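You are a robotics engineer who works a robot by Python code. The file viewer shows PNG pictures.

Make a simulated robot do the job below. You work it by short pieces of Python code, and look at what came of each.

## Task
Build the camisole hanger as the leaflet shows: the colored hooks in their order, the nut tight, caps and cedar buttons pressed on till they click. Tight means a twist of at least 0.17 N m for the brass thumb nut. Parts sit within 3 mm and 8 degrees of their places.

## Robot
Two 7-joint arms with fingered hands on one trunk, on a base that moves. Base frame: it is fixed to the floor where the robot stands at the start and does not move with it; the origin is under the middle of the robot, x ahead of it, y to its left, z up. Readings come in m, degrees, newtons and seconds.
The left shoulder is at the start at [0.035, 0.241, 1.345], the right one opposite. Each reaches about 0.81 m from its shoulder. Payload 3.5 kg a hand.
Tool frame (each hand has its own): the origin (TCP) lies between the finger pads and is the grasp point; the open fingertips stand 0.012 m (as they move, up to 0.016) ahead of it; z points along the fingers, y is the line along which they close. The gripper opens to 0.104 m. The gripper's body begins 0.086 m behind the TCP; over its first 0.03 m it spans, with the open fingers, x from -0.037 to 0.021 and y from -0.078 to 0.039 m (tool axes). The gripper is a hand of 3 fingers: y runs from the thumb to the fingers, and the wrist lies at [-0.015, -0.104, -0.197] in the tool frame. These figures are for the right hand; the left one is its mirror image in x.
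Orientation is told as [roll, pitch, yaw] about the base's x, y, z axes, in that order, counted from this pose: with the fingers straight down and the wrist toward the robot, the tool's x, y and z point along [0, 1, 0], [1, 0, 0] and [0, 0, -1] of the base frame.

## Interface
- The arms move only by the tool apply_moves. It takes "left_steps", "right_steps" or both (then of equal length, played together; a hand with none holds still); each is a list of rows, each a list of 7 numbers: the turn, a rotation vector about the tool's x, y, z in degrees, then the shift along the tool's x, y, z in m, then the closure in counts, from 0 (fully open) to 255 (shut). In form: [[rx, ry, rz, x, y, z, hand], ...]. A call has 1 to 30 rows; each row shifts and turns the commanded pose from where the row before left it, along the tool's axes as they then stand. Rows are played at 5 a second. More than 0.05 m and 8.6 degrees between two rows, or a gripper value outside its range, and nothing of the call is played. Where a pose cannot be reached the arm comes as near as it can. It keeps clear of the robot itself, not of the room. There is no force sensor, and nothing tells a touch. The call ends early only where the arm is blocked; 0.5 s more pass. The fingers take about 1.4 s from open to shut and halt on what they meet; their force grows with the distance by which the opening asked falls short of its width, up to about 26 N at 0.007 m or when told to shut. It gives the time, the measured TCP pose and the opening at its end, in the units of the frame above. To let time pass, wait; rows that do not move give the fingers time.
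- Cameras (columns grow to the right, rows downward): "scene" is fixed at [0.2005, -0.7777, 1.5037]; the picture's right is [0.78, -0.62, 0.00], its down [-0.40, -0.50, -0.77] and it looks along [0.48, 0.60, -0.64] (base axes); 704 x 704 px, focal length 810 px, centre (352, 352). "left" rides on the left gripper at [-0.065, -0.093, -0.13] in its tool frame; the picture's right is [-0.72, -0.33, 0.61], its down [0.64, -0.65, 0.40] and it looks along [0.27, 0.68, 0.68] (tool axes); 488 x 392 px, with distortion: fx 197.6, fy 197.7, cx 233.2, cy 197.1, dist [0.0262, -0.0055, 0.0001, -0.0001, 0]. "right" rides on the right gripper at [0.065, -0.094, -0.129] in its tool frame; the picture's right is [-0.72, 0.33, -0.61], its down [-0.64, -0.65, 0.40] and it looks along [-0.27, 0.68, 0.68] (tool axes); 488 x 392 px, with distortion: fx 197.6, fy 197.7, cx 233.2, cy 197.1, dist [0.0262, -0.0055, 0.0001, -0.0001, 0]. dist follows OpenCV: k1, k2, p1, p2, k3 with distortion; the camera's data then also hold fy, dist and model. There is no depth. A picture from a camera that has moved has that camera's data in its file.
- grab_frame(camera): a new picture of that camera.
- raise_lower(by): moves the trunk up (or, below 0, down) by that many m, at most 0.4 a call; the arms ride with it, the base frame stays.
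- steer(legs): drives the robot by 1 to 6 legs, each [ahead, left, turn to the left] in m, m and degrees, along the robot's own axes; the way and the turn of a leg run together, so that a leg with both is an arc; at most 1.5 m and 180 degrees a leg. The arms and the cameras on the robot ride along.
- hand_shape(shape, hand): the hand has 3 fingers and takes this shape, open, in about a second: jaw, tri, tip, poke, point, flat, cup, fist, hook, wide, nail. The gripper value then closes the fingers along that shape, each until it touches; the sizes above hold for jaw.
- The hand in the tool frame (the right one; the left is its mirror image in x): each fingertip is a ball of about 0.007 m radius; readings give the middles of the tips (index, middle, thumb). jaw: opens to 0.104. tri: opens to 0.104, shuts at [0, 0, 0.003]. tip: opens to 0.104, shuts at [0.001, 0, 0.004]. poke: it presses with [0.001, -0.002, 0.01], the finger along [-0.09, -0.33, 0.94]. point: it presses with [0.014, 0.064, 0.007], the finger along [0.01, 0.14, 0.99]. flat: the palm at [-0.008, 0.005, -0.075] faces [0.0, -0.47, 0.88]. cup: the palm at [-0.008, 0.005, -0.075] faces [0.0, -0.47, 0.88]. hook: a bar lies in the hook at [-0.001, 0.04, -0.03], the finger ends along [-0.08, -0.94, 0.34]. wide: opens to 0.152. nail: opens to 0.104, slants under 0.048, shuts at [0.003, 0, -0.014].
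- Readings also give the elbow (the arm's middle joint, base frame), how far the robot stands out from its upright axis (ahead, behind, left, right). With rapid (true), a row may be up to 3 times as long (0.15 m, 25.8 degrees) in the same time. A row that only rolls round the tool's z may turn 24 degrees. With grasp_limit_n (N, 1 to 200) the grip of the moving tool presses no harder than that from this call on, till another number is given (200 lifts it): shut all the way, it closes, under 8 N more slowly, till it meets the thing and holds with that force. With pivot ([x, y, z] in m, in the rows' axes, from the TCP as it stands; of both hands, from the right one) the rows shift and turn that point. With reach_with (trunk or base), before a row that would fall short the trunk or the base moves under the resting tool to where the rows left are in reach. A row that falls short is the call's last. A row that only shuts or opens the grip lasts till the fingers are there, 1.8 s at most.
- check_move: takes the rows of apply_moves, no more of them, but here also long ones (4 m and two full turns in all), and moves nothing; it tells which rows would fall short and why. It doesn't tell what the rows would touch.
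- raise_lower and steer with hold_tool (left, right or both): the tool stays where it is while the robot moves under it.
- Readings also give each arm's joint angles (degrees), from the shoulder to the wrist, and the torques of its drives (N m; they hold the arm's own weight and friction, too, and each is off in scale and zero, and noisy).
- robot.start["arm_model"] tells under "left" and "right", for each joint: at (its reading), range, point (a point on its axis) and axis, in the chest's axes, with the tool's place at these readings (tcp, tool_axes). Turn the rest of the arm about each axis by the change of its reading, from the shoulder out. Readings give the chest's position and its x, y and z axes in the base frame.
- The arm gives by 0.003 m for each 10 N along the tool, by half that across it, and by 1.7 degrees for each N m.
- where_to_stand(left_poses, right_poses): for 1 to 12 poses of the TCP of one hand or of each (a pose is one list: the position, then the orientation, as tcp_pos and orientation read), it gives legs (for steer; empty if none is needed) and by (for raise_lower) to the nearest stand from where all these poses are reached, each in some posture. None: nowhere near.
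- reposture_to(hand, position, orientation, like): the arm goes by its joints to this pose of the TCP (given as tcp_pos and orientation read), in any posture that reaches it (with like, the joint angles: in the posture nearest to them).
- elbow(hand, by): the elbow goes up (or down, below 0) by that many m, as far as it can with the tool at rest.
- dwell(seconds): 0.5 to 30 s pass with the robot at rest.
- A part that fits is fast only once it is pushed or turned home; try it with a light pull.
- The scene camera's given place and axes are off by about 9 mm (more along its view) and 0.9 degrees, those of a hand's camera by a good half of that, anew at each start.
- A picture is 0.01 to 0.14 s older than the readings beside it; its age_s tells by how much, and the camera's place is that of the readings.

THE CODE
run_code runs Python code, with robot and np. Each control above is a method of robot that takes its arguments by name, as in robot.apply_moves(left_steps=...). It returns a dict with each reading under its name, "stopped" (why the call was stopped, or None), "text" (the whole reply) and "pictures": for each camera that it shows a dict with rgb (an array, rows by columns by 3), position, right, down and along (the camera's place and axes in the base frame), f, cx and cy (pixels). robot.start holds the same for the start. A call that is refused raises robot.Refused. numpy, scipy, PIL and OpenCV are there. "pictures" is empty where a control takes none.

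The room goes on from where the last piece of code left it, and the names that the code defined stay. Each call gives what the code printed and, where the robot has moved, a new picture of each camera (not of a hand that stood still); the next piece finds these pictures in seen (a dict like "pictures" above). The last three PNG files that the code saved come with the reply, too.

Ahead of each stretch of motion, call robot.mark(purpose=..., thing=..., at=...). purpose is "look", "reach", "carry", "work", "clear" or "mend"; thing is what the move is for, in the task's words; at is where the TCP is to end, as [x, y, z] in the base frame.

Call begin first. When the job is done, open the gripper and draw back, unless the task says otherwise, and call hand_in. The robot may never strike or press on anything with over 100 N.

Request:
begin()

```text
The code runs in /workdir/runs/start0.
clock: 0.0
left_tcp_pos: [0.407, 0.0413, 1.0964]
left_orientation: [0.1, 0.1, 0.0]
left_grip_width: 0.1034
left_shape: jaw
left_fingertips: [[-0.0054, 0.0583, 0.003], [0.0114, 0.0586, 0.0039], [0.0005, -0.0592, 0.0032]]
left_joint angles: [26.1, -6.6, -36.3, 122.8, -14.5, -115.0, 28.5]
left_joint torques: [8.59, -4.64, 0.92, 3.53, -0.17, 0.49, 0.04]
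left_elbow: [0.1749, 0.1887, 1.084]
right_tcp_pos: [0.3882, -0.2455, 1.0713]
right_orientation: [0.1, 0.1, 0.1]
right_grip_width: 0.1036
right_shape: jaw
right_fingertips: [[0.0061, 0.0585, 0.0032], [-0.0106, 0.0591, 0.0042], [0.0001, -0.0586, 0.0022]]
right_joint angles: [10.7, 20.6, -4.9, 138.5, 16.1, -106.2, 19.3]
right_joint torques: [6.74, 2.41, 2.02, 3.81, -0.15, 0.68, 0.14]
right_elbow: [0.1033, -0.3438, 1.0666]
trunk travel left (down, up): [-0.44, 0.314]
robot x, y, heading: [-0.0005, 0.002, -0.1]
stands out: [0.484, 0.24, 0.299, 0.407]
chest position: [0.0144, 0.0005, 1.3455]
chest axes: [[0.9991, 0.0, -0.043], [0.0, 1.0, 0.0], [0.043, 0.0, 0.9991]]
at 0 s; pictures: scene, right, left
```

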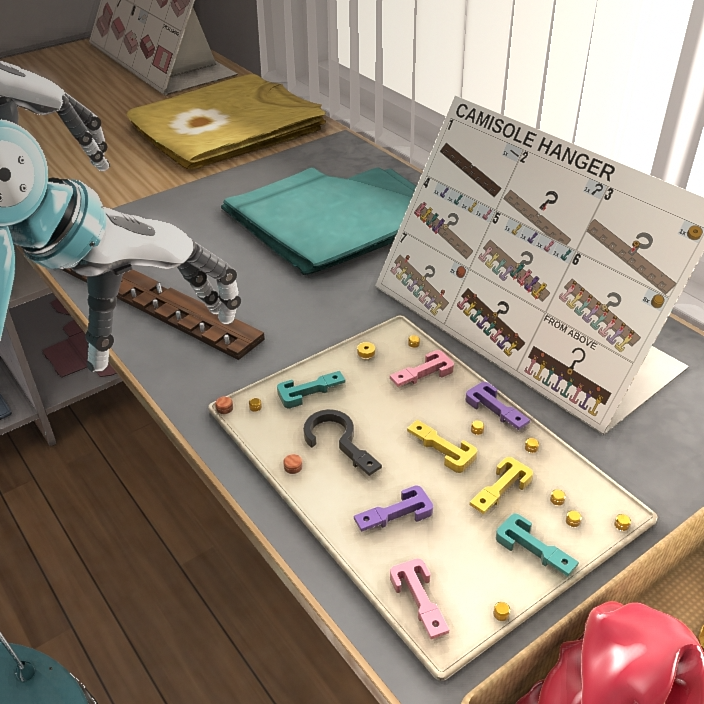

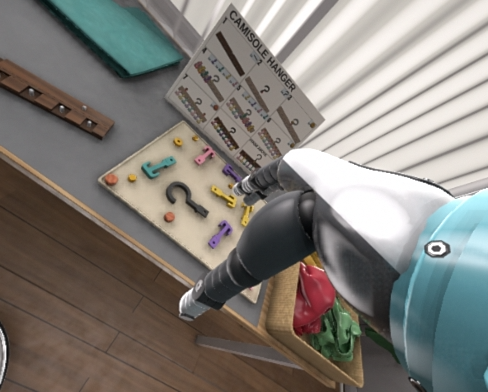

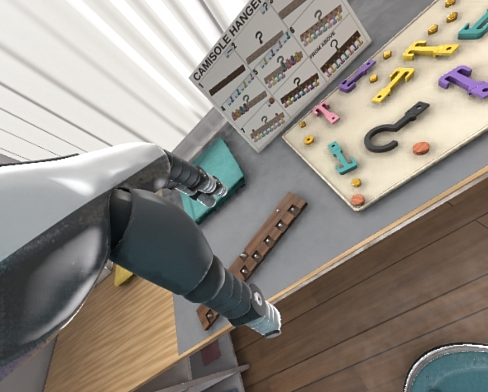

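```python
from PIL import Image
import cv2, json
S=robot.start
print(S.keys())
for k,v in S['pictures'].items():
    print(k,{a:(b if a!='rgb' else b.shape) for a,b in v.items()})
print(S['arm_model'])
def crop(img,box,s,name):
    im=Image.fromarray(img).crop(box); im=im.resize((int(im.width*s),int(im.height*s)),Image.LANCZOS); im.save(name); return im
sc=S['pictures']['scene']['rgb']
crop(sc,(370,85,704,435),4,'leaf.png')
crop(sc,(195,300,670,690),3,'tray.png')
crop(sc,(100,250,290,380),6,'bar.png')
```

```text
dict_keys(['stopped', 'text', 'clock', 'left_tcp_pos', 'left_orientation', 'left_grip_width', 'left_shape', 'left_fingertips', 'left_joint angles', 'left_joint torques', 'left_elbow', 'right_tcp_pos', 'right_orientation', 'right_grip_width', 'right_shape', 'right_fingertips', 'right_joint angles', 'right_joint torques', 'right_elbow', 'trunk travel left (down, up)', 'robot x, y, heading', 'stands out', 'chest position', 'chest axes', 'pictures', 'arm_model'])
scene {'position': array([ 0.2005, -0.7777,  1.5037]), 'right': array([ 0.7838, -0.6211,  0.    ]), 'down': array([-0.399 , -0.5035, -0.7664]), 'along': array([ 0.4759,  0.6006, -0.6424]), 'f': 810.5, 'cx': 352.0, 'cy': 352.0, 'age_s': 0.035, 'rgb': (704, 704, 3)}
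right {'position': array([ 0.2952, -0.1806,  1.2007]), 'right': array([ 0.3262, -0.719 ,  0.6136]), 'down': array([-0.6525, -0.641 , -0.4042]), 'along': array([ 0.6839, -0.2685, -0.6783]), 'f': 197.6, 'cx': 233.2, 'cy': 197.1, 'fy': 197.7, 'dist': array([ 0.0262, -0.0055,  0.0001, -0.0001,  0.    ]), 'model': 'radial', 'age_s': 0.033, 'rgb': (392, 488, 3)}
left {'position': array([ 0.3137, -0.0242,  1.225 ]), 'right': array([-0.3274, -0.7195, -0.6124]), 'down': array([-0.6529,  0.6408, -0.4038]), 'along': array([ 0.683 ,  0.2676, -0.6797]), 'f': 197.6, 'cx': 233.2, 'cy': 197.1, 'fy': 197.7, 'dist': array([ 0.0262, -0.0055,  0.0001, -0.0001,  0.    ]), 'model': 'radial', 'age_s': 0.045, 'rgb': (392, 488, 3)}
{'left': {'at': [26.12, -6.6, -36.26, 122.78, -14.48, -114.99, 28.45], 'range': [[-66.0, 170.0], [-23.0, 147.0], [-147.0, 147.0], [2.0, 144.0], [-164.0, 164.0], [-115.0, 115.0], [-172.0, 172.0]], 'point': [[0.02, 0.1735, 0.0], [0.02, 0.2405, 0.0], [0.0596, 0.2301, -0.0807], [0.1718, 0.189, -0.2571], [0.2241, 0.1386, -0.1979], [0.2897, 0.0568, -0.0403], [0.3247, 0.0568, -0.0828]], 'axis': [[0.0, -1.0, 0.0], [0.8979, 0.0, 0.4402], [-0.4373, 0.1149, 0.8919], [-0.5719, -0.801, -0.1772], [-0.3467, 0.4318, -0.8327], [-0.3678, -0.8792, -0.3028], [-0.6356, 0.0, 0.772]], 'slides': [False, False, False, False, False, False, False], 'tcp': [0.4025, 0.0417, -0.2329], 'tool_axes': [[0.0, 1.0, -0.0001], [0.9991, 0.0, 0.043], [0.043, -0.0001, -0.9991]]}, 'right': {'at': [10.74, 20.61, -4.94, 138.5, 16.11, -106.25, 19.26], 'range': [[-66.0, 170.0], [-23.0, 147.0], [-147.0, 147.0], [2.0, 144.0], [-164.0, 164.0], [-115.0, 115.0], [-172.0, 172.0]], 'point': [[0.02, -0.1735, 0.0], [0.02, -0.2405, 0.0], [0.0358, -0.2724, -0.0832], [0.1009, -0.3444, -0.2729], [0.1719, -0.3211, -0.2165], [0.2706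, -0.2611, -0.0665], [0.3056, -0.2611, -0.109]], 'axis': [[0.0, -1.0, 0.0], [-0.9825, 0.0, -0.1863], [0.1744, -0.3521, -0.9196], [0.0193, -0.9325, 0.3607], [0.5218, 0.3171, 0.792], [0.2552, -0.9439, 0.2098], [0.6355, 0.0002, -0.7721]], 'slides': [False, False, False, False, False, False, False], 'tcp': [0.3834, -0.246, -0.2591], 'tool_axes': [[-0.0006, 1.0, -0.0002], [0.9991, 0.0006, 0.0429], [0.0429, -0.0002, -0.9991]]}}
at 0 s; pictures: leaf.png, tray.png, bar.png
```

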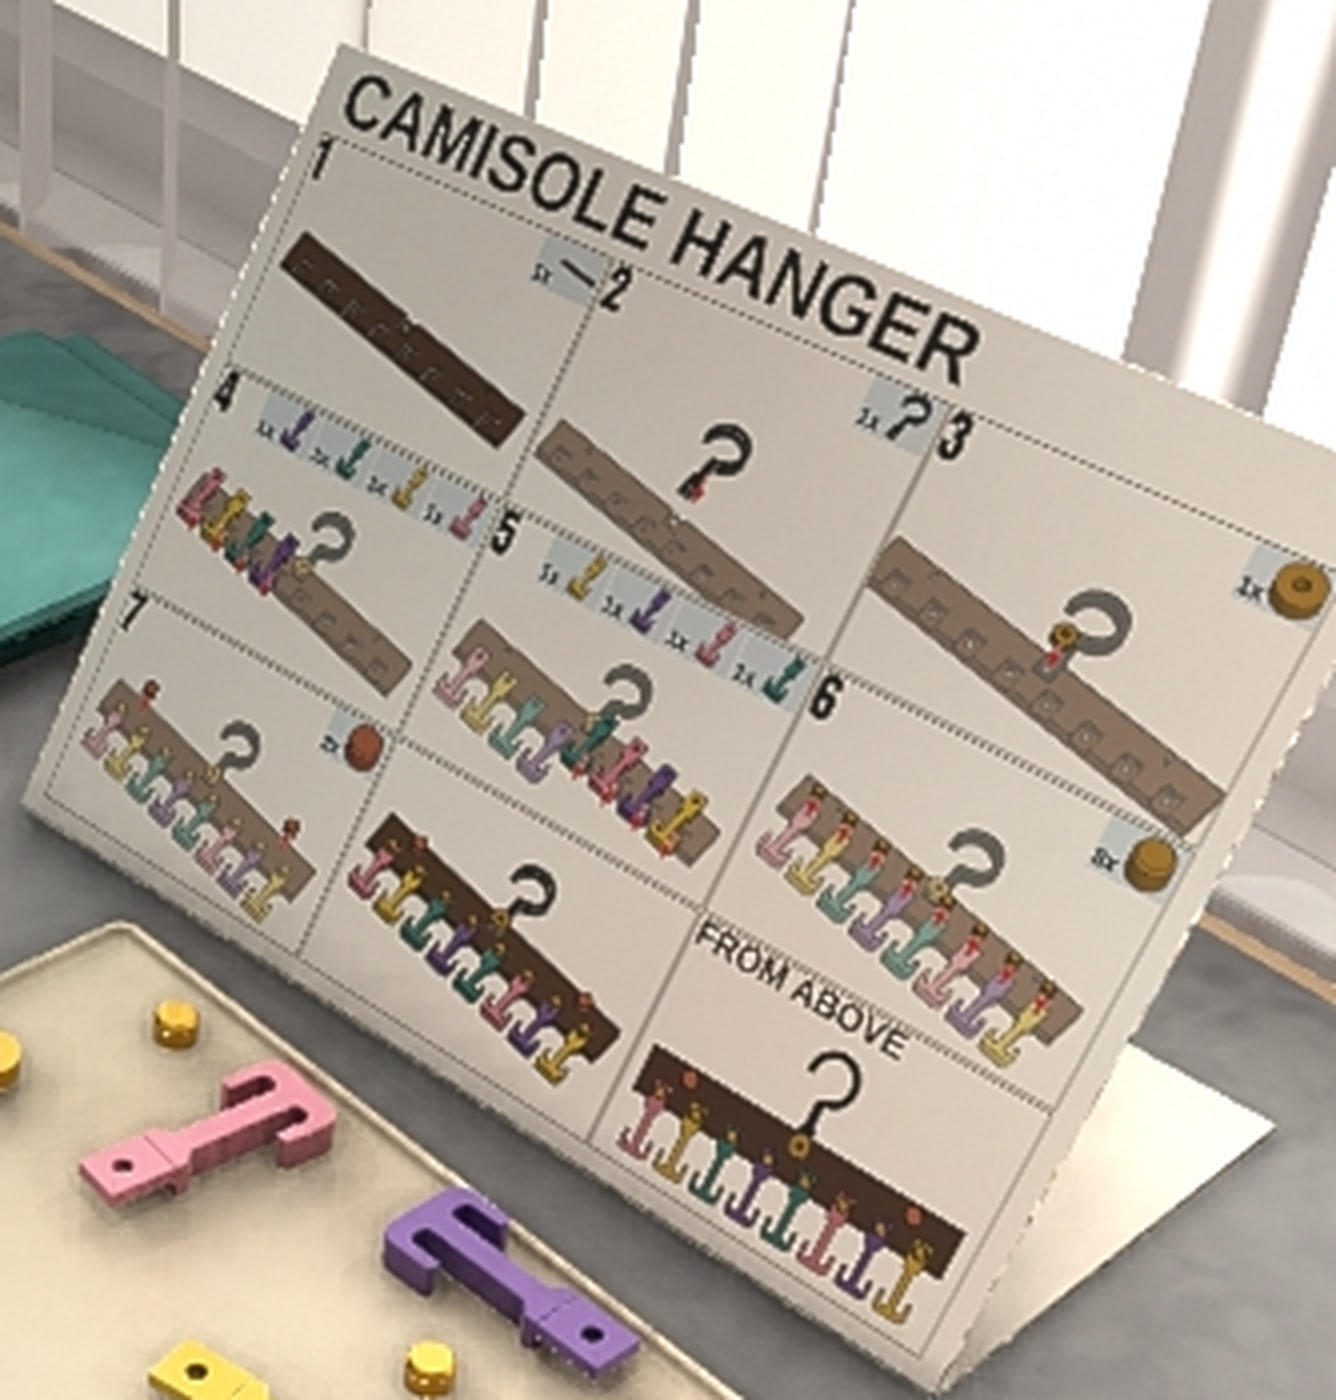

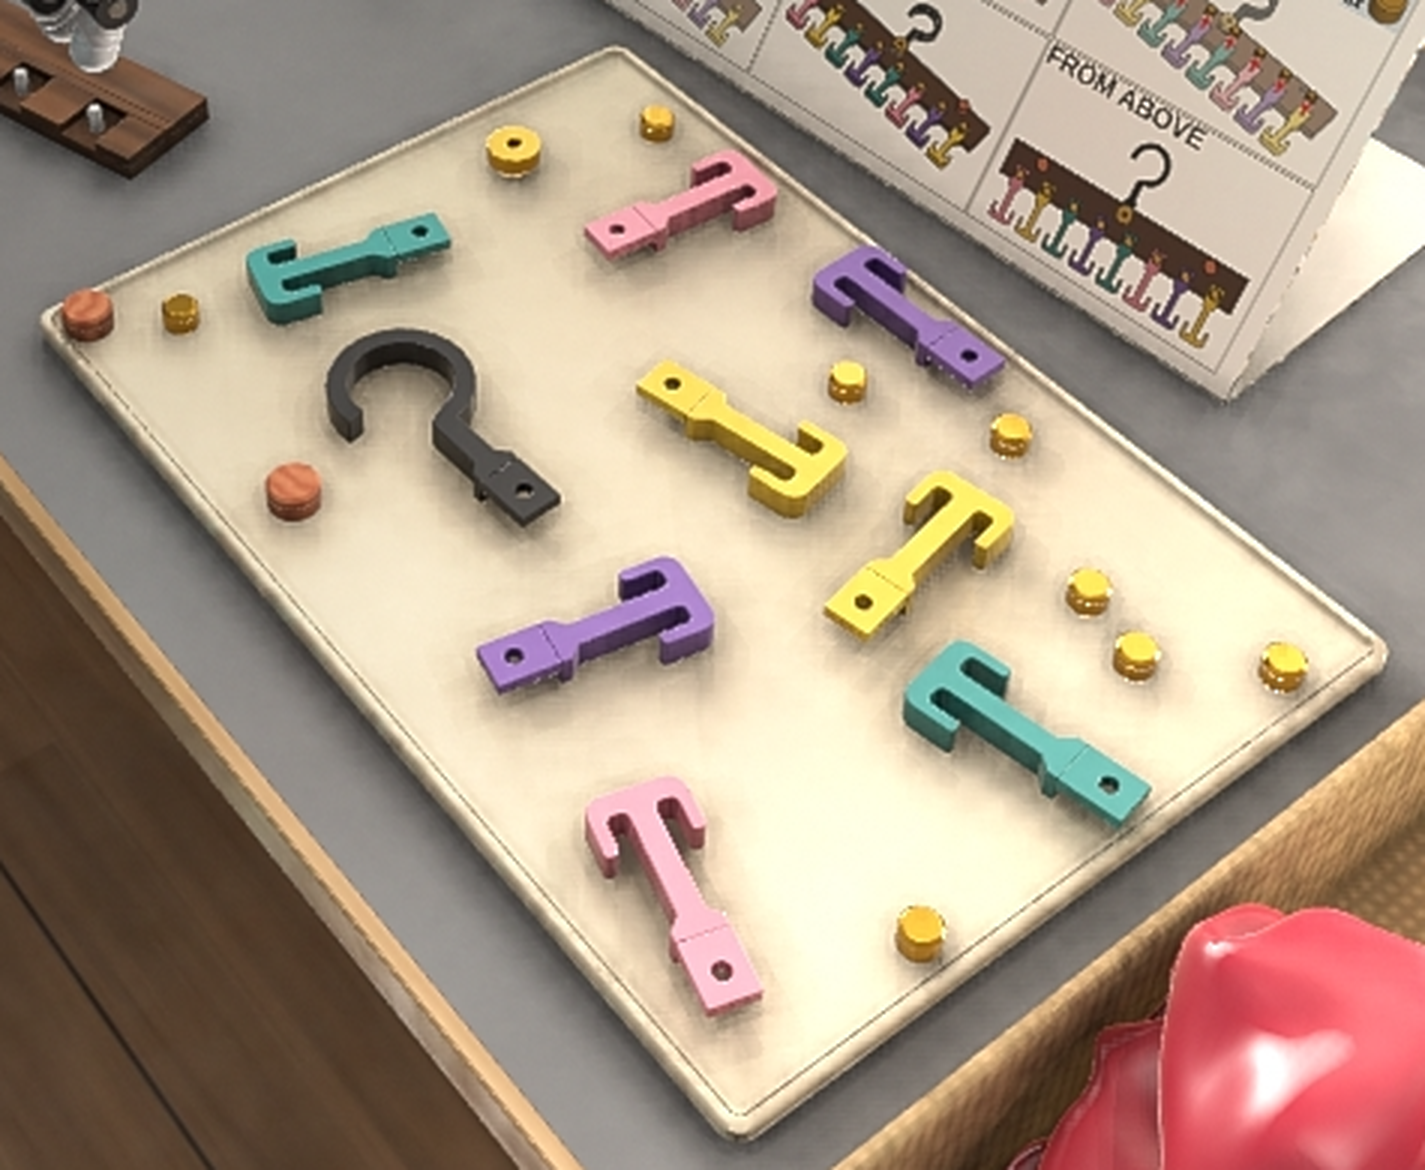

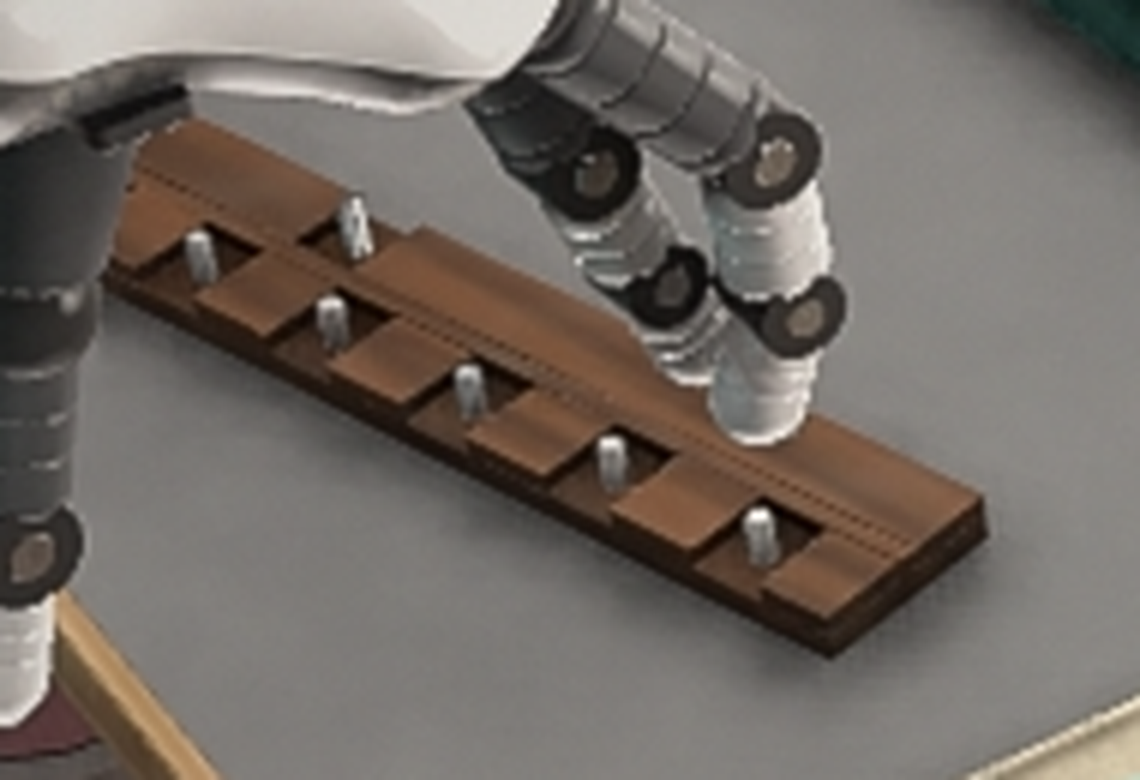

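```python
from scipy.spatial.transform import Rotation as Rot
from scipy.optimize import least_squares
def camR(c): return np.array([c['right'],c['down'],c['along']],float)
def Kd(c):
    K=np.array([[c['f'],0,c['cx']],[0,c.get('fy',c['f']),c['cy']],[0,0,1.]]); d=np.array(c.get('dist',np.zeros(5)),float); return K,d
def proj(c,P):
    P=np.atleast_2d(np.array(P,float)); X=(P-c['position'])@camR(c).T
    K,d=Kd(c); x=X[:,0]/X[:,2]; y=X[:,1]/X[:,2]; r2=x*x+y*y; g=1+d[0]*r2+d[1]*r2*r2
    xd=x*g+2*d[2]*x*y+d[3]*(r2+2*x*x); yd=y*g+d[2]*(r2+2*y*y)+2*d[3]*x*y
    return np.stack([K[0,0]*xd+K[0,2],K[1,1]*yd+K[1,2]],1)
def ray(c,uv):
    K,d=Kd(c); p=cv2.undistortPoints(np.array(uv,float).reshape(-1,1,2),K,d).reshape(-1,2)
    v=np.c_[p,np.ones(len(p))]@camR(c); return v/np.linalg.norm(v,axis=1)[:,None]
def onz(c,uv,z):
    v=ray(c,uv); t=(z-c['position'][2])/v[:,2]; return c['position']+v*t[:,None]
def tri(obs):
    A=np.zeros((3,3));b=np.zeros(3)
    for c,uv in obs:
        v=ray(c,uv)[0]; M=np.eye(3)-np.outer(v,v); A+=M; b+=M@c['position']
    P=np.linalg.solve(A,b); return P,[np.round(proj(c,P)[0]-uv,1) for c,uv in obs]
P0=S['pictures']
src=np.float32([[455,96],[0,0],[605,433],[375,286]])
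# leaflet homography from four known points
src=np.float32([[370+340/4,85+45/4],[370+1336/4+28,85+445/4+11],[370+940/4,85+1392/4],[370+22/4,85+803/4]])
dst=np.float32([[0,0],[1600,0],[1600,1200],[0,1200]])
H=cv2.getPerspectiveTransform(src,dst)
Image.fromarray(cv2.warpPerspective(sc,H,(1600,1200),flags=cv2.INTER_LANCZOS4)).save('leaf.png')
crop(P0['right']['rgb'],(0,0,330,310),4,'r.png')
crop(P0['left']['rgb'],(170,0,488,340),4,'l.png')
```

```text
at 0 s; pictures: leaf.png, r.png, l.png
```

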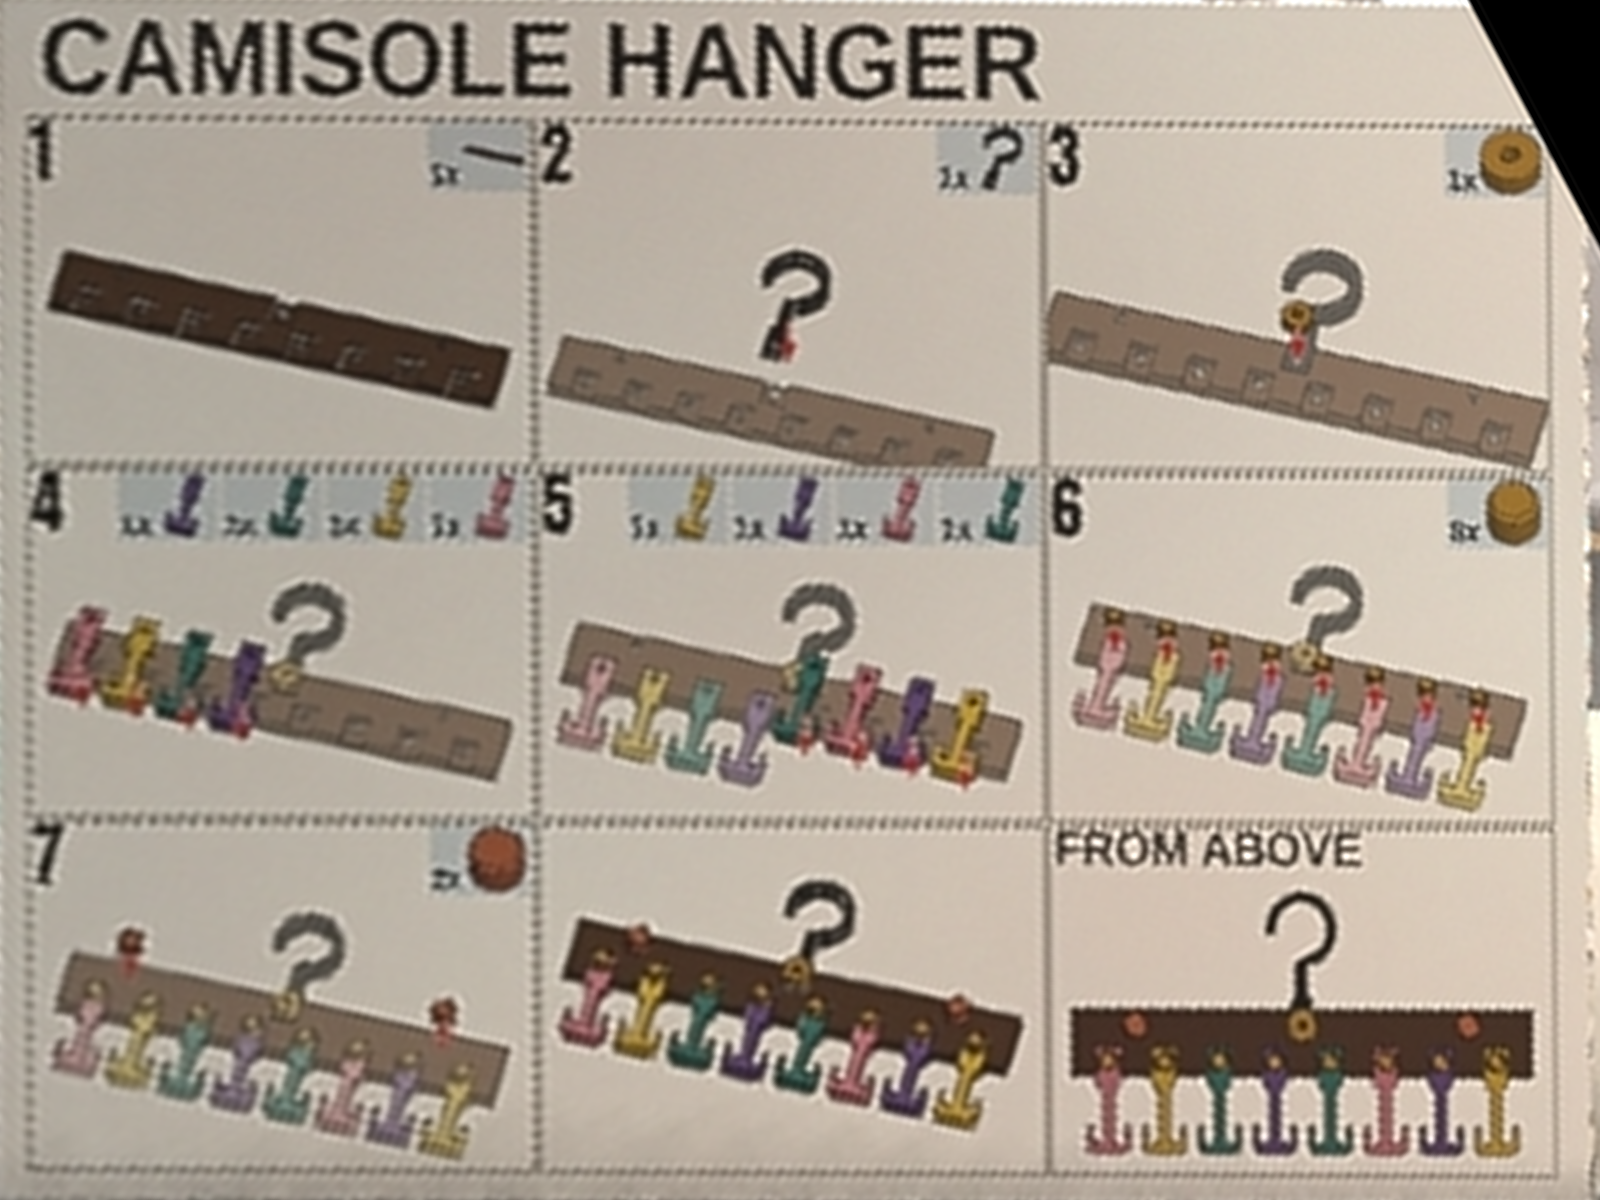

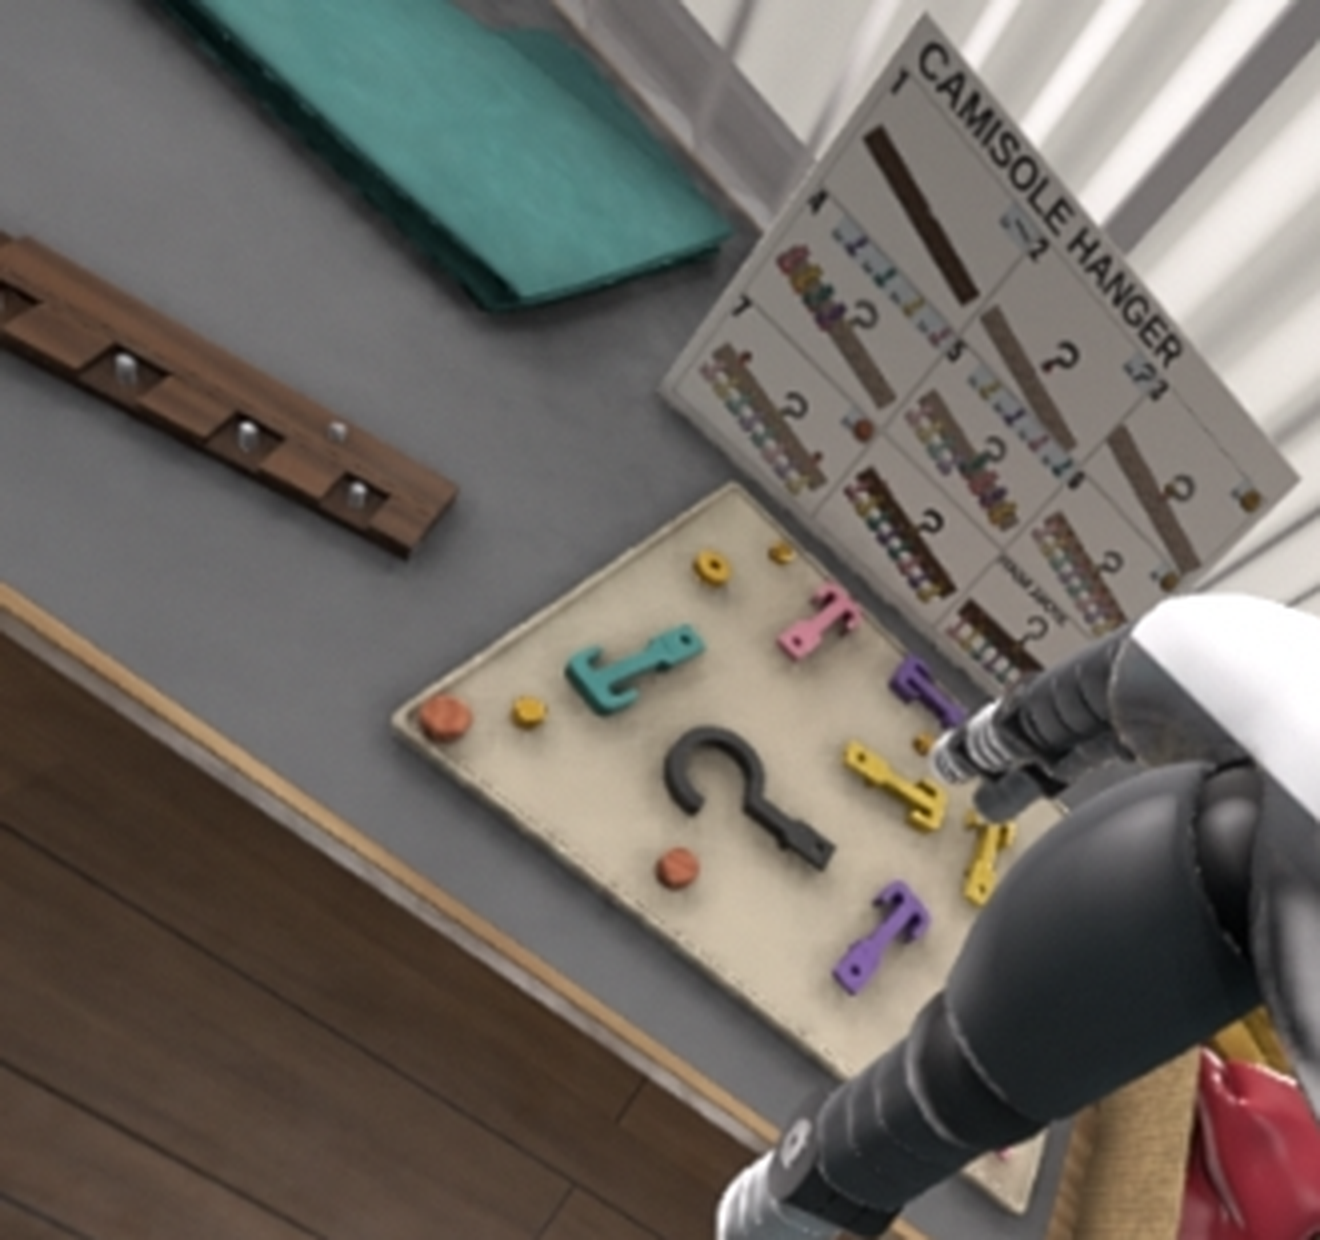

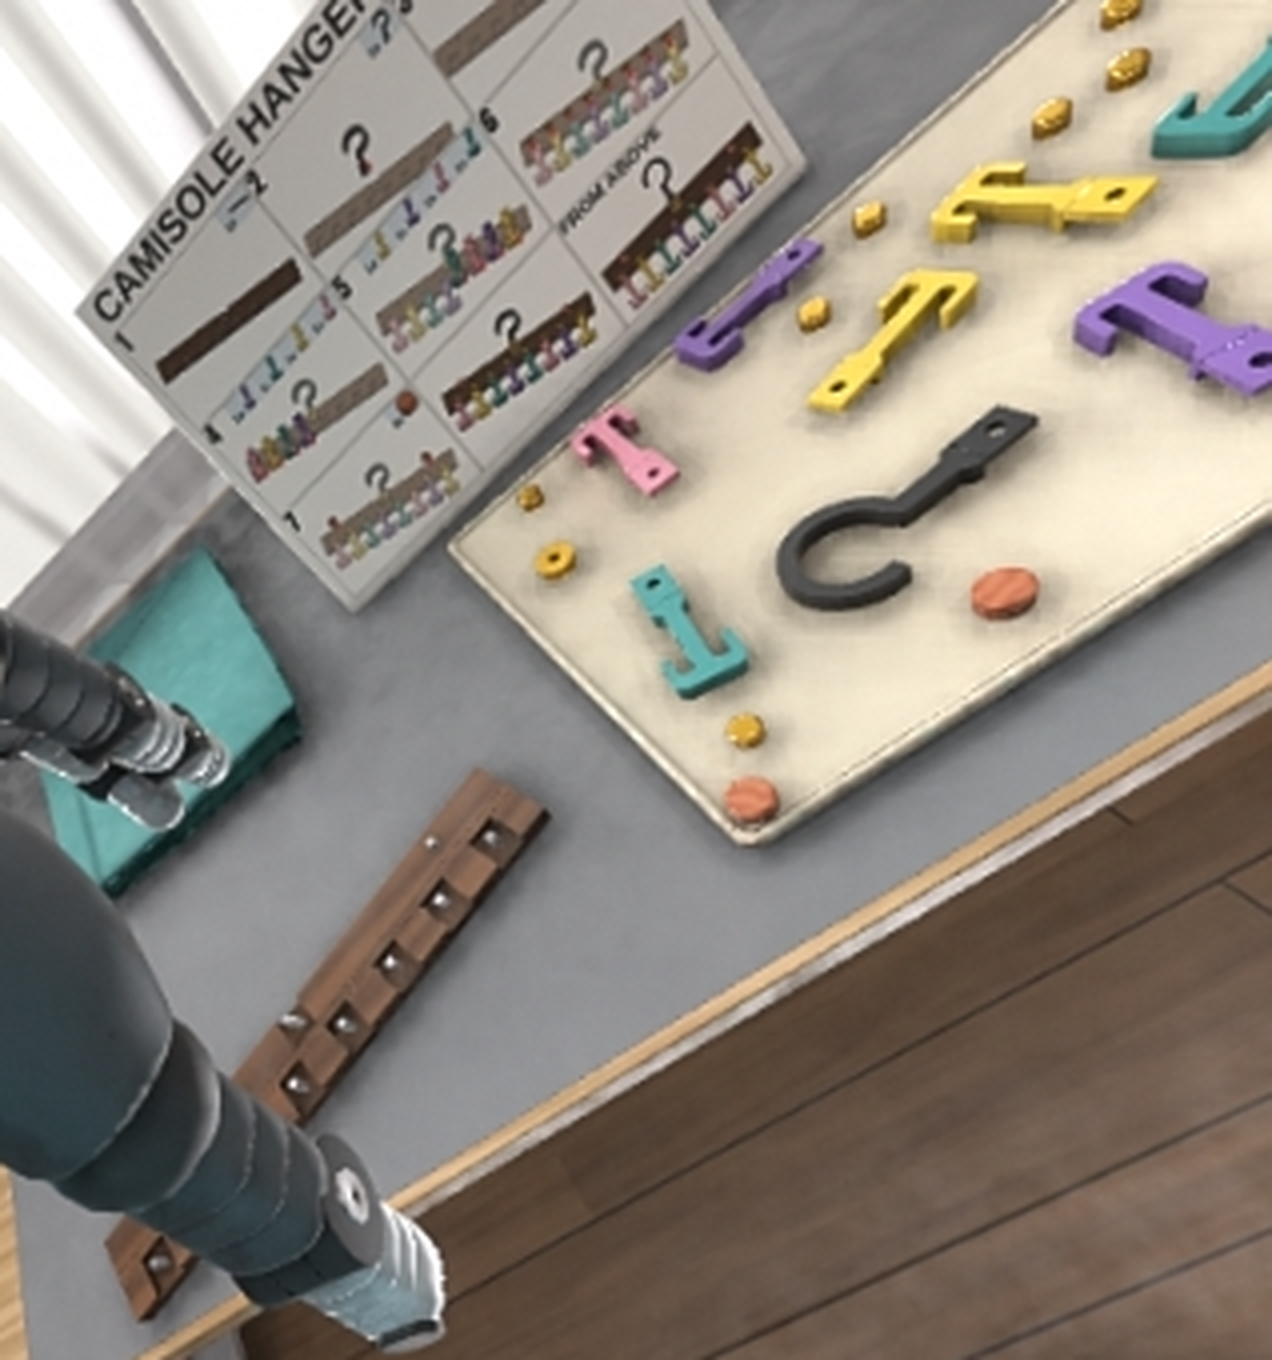

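```python
def S_(x,y): return np.array([195+x/3-0.5,300+y/3-0.5])
def R_(x,y): return np.array([x/4-0.5,y/4-0.5])
def L_(x,y): return np.array([170+x/4-0.5,y/4-0.5])
def B_(x,y): return np.array([100+x/6-0.5,250+y/6-0.5])
pts={'nut':(S_(514,144),R_(714,565),L_(555,558)),
'tealA':(S_(420,232),R_(685,638),L_(653,582)),
'pinkA':(S_(617,230),R_(797,640),L_(655,473)),
'black':(S_(524,489),R_(820,849),L_(996,429)),
'yelA':(S_(672,384),R_(860,758),L_(837,387)),
'purB':(S_(514,656),R_(855,970),L_(1264,360)),
'yelB':(S_(864,602),R_(981,888),L_(1115,193)),
'ced1':(S_(88,305),R_(444,715),L_(751,797)),
'ced2':(S_(293,482),R_(677,866),L_(1007,590)),
'cap1':(S_(180,305),R_(528,709),L_(744,728)),
'pin8':(B_(759,515),R_(355,488),L_(494,836)),
'pin7':(B_(611,443),R_(245,430),L_(442,901)),
'pin6':(B_(468,372),R_(123,361),L_(395,962)),
'barc':(B_(828,618),R_(410,545),L_(548,812)),
'barc2':(B_(982,493),R_(458,485),L_(480,768)),
}
for k,(a,b,c) in pts.items():
    P,e=tri([(P0['scene'],a),(P0['right'],b),(P0['left'],c)])
    P2,e2=tri([(P0['right'],b),(P0['left'],c)])
    print(k,P.round(4),e,P2.round(4),e2)
```

```text
nut [ 0.7329 -0.1236  0.7931] [array([-5.7,  6.6]), array([2.7, 0.6]), array([-3.7, -0.5])] [ 0.6964 -0.1219  0.8214] [array([-0.2,  0.1]), array([-0.1, -0.2])]
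tealA [ 0.6606 -0.146   0.796 ] [array([-6.9,  6.6]), array([3.2, 0.8]), array([-4.5, -0.6])] [ 0.6275 -0.1422  0.8261] [array([-0.3,  0.2]), array([-0.2, -0.3])]
pinkA [ 0.7281 -0.1999  0.7971] [array([-6.1,  6.7]), array([2.6, 0.8]), array([-4.4, -0.3])] [ 0.6887 -0.1918  0.8283] [array([-0.3,  0.2]), array([-0.2, -0.3])]
black [ 0.5957 -0.2934  0.8008] [array([-9.4,  9. ]), array([2.9, 0.1]), array([-7.3, -1. ])] [ 0.5668 -0.2784  0.8299] [array([-0.6,  0.5]), array([-0.5, -0.8])]
yelA [ 0.6815 -0.2857  0.7991] [array([-7.3,  7.8]), array([3. , 0.3]), array([-5.4,  0.3])] [ 0.6442 -0.27    0.8313] [array([ 0., -0.]), array([0. , 0.1])]
purB [ 0.5408 -0.3527  0.8025] [array([-11.2,   9.1]), array([3.4, 0.5]), array([-11.1,  -0.3])] [ 0.5106 -0.3274  0.8411] [array([-0.7,  0.6]), array([-0.8, -1. ])]
yelB [ 0.6588 -0.4146  0.8029] [array([-8.3,  8.5]), array([3. , 0.6]), array([-8.1,  1.2])] [ 0.6159 -0.3814  0.8437] [array([-0.1,  0.1]), array([-0.1, -0.1])]
ced1 [ 0.5193 -0.0921  0.7932] [array([-11.6,   8.2]), array([4.6, 0.1]), array([-6.2, -3.3])] [ 0.4982 -0.0919  0.8167] [array([-1.2,  0.7]), array([-0.7, -1.1])]
ced2 [ 0.528  -0.2303  0.7968] [array([-12.1,   8.9]), array([4. , 0.3]), array([-8.9, -2.1])] [ 0.5016 -0.2188  0.8295] [array([-0.9,  0.7]), array([-0.8, -1.1])]
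cap1 [ 0.5519 -0.1155  0.7919] [array([-10.2,   7.9]), array([4. , 0.3]), array([-5.8, -2.4])] [ 0.5283 -0.114   0.8173] [array([-0.9,  0.6]), array([-0.6, -0.9])]
pin8 [0.5959 0.0237 0.7881] [array([-8.8,  7.4]), array([4.4, 0.9]), array([-4.4, -2.4])] [0.5694 0.0158 0.8139] [array([-1.1,  0.6]), array([-0.5, -0.9])]
pin7 [0.5852 0.0743 0.783 ] [array([-8.7,  7.6]), array([4.3, 0.5]), array([-3.9, -2.8])] [0.5625 0.0649 0.8039] [array([-1.3,  0.6]), array([-0.5, -0.9])]
pin6 [0.5724 0.1221 0.7823] [array([-9. ,  7.2]), array([4.8, 1.1]), array([-4. , -3.2])] [0.5491 0.1093 0.8052] [array([-1.9,  0.7]), array([-0.6, -1.2])]
barc [ 0.592  -0.0109  0.7816] [array([-9.1,  7.6]), array([3.4, 1.1]), array([-4.9, -3. ])] [ 0.5658 -0.0164  0.8077] [array([-1.8,  1. ]), array([-0.8, -1.5])]
barc2 [0.6469 0.0045 0.7819] [array([-7.3,  7. ]), array([3.3, 1. ]), array([-4.1, -1.9])] [ 0.6171 -0.0025  0.809 ] [array([-1. ,  0.6]), array([-0.5, -0.9])]
at 0 s; pictures: none, as the robot has not moved
```

```python
from PIL import ImageDraw
R0=np.array([[0,1,0],[1,0,0],[0,0,-1.]]).T
def oriR(o): return Rot.from_euler('xyz',o,degrees=True).as_matrix()@R0
def Rori(R): return Rot.from_matrix(R@R0.T).as_euler('xyz',degrees=True)
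def tips(r,h):
    return np.array(r[h+'_tcp_pos'])+np.array(r[h+'_fingertips'])@oriR(r[h+'_orientation']).T
def view(c,box,s,name,marks=None,circ=None,lines=None,grid=0,gain=1.0):
    img=c['rgb'] if isinstance(c,dict) else c
    if gain!=1: img=(255*(img/255.)**(1/gain)).astype(np.uint8)
    box=[int(b) for b in box]
    im=Image.fromarray(img).crop(box); im=im.resize((int(im.width*s),int(im.height*s)),Image.BICUBIC); d=ImageDraw.Draw(im)
    T=lambda p:((p[0]+0.5-box[0])*s,(p[1]+0.5-box[1])*s)
    if grid:
        for x in range((box[0]//grid+1)*grid,box[2],grid):
            X=T((x,0))[0]; d.line([X,0,X,8],fill=(0,255,0)); d.text((X+2,8),str(x),fill=(0,255,0))
        for y in range((box[1]//grid+1)*grid,box[3],grid):
            Y=T((0,y))[1]; d.line([0,Y,8,Y],fill=(0,255,0)); d.text((10,Y-4),str(y),fill=(0,255,0))
    for p in (marks if marks is not None else []):
        x,y=T(p); d.line([x-5,y,x+5,y],fill=(255,0,0)); d.line([x,y-5,x,y+5],fill=(255,0,0))
    for p,r in (circ or []):
        x,y=T(p); d.ellipse([x-r*s,y-r*s,x+r*s,y+r*s],outline=(255,0,0))
    for L in (lines or []):
        d.line([T(p) for p in L],fill=(255,0,0))
    if name: im.save(name)
    return im
def ballc(c,P,r=0.007):
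    out=[]
    for p in P:
        z=(p-c['position'])@c['along']; out.append((proj(c,p)[0],c['f']*r/z))
    return out
tp=np.r_[tips(S,'right'),tips(S,'left')]
view(P0['scene'],(50,110,270,390),5,'a.png',circ=ballc(P0['scene'],tp),grid=20)
view(P0['right'],(160,150,300,330),7,'b.png',circ=ballc(P0['right'],tp[:3]),grid=20)
view(P0['left'],(160,160,300,350),7,'c.png',circ=ballc(P0['left'],tp[3:]),grid=20)
print(proj(P0['scene'],tp),proj(P0['right'],tp[:3]),proj(P0['left'],tp[3:]))
print(S['text'][:300])
```

```text
[[192.86632962 312.17156334]
 [203.21415593 321.85709538]
 [ 70.4176715  368.60542861]
 [ 77.20792251 166.73692835]
 [ 71.24401609 161.77424451]
 [-34.19291991 198.06644289]] [[242.82219608 189.93480343]
 [253.2173583  199.97259518]
 [198.27708464 307.87197107]] [[221.65513383 190.22171203]
 [211.19561642 200.46431398]
 [266.79057554 308.98914787]]
clock: 0.0
left_tcp_pos: [0.407, 0.0413, 1.0964]
left_orientation: [0.1, 0.1, 0.0]
left_grip_width: 0.1034
left_shape: jaw
left_fingertips: [[-0.0054, 0.0583, 0.003], [0.0114, 0.0586, 0.0039], [0.0005, -0.0592, 0.0032]]
left_joint angles: [26.1, -6.6, -36.3, 122.8, -14.5, -115.0, 28.5]
left_joint to
at 0 s; pictures: a.png, b.png, c.png
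```

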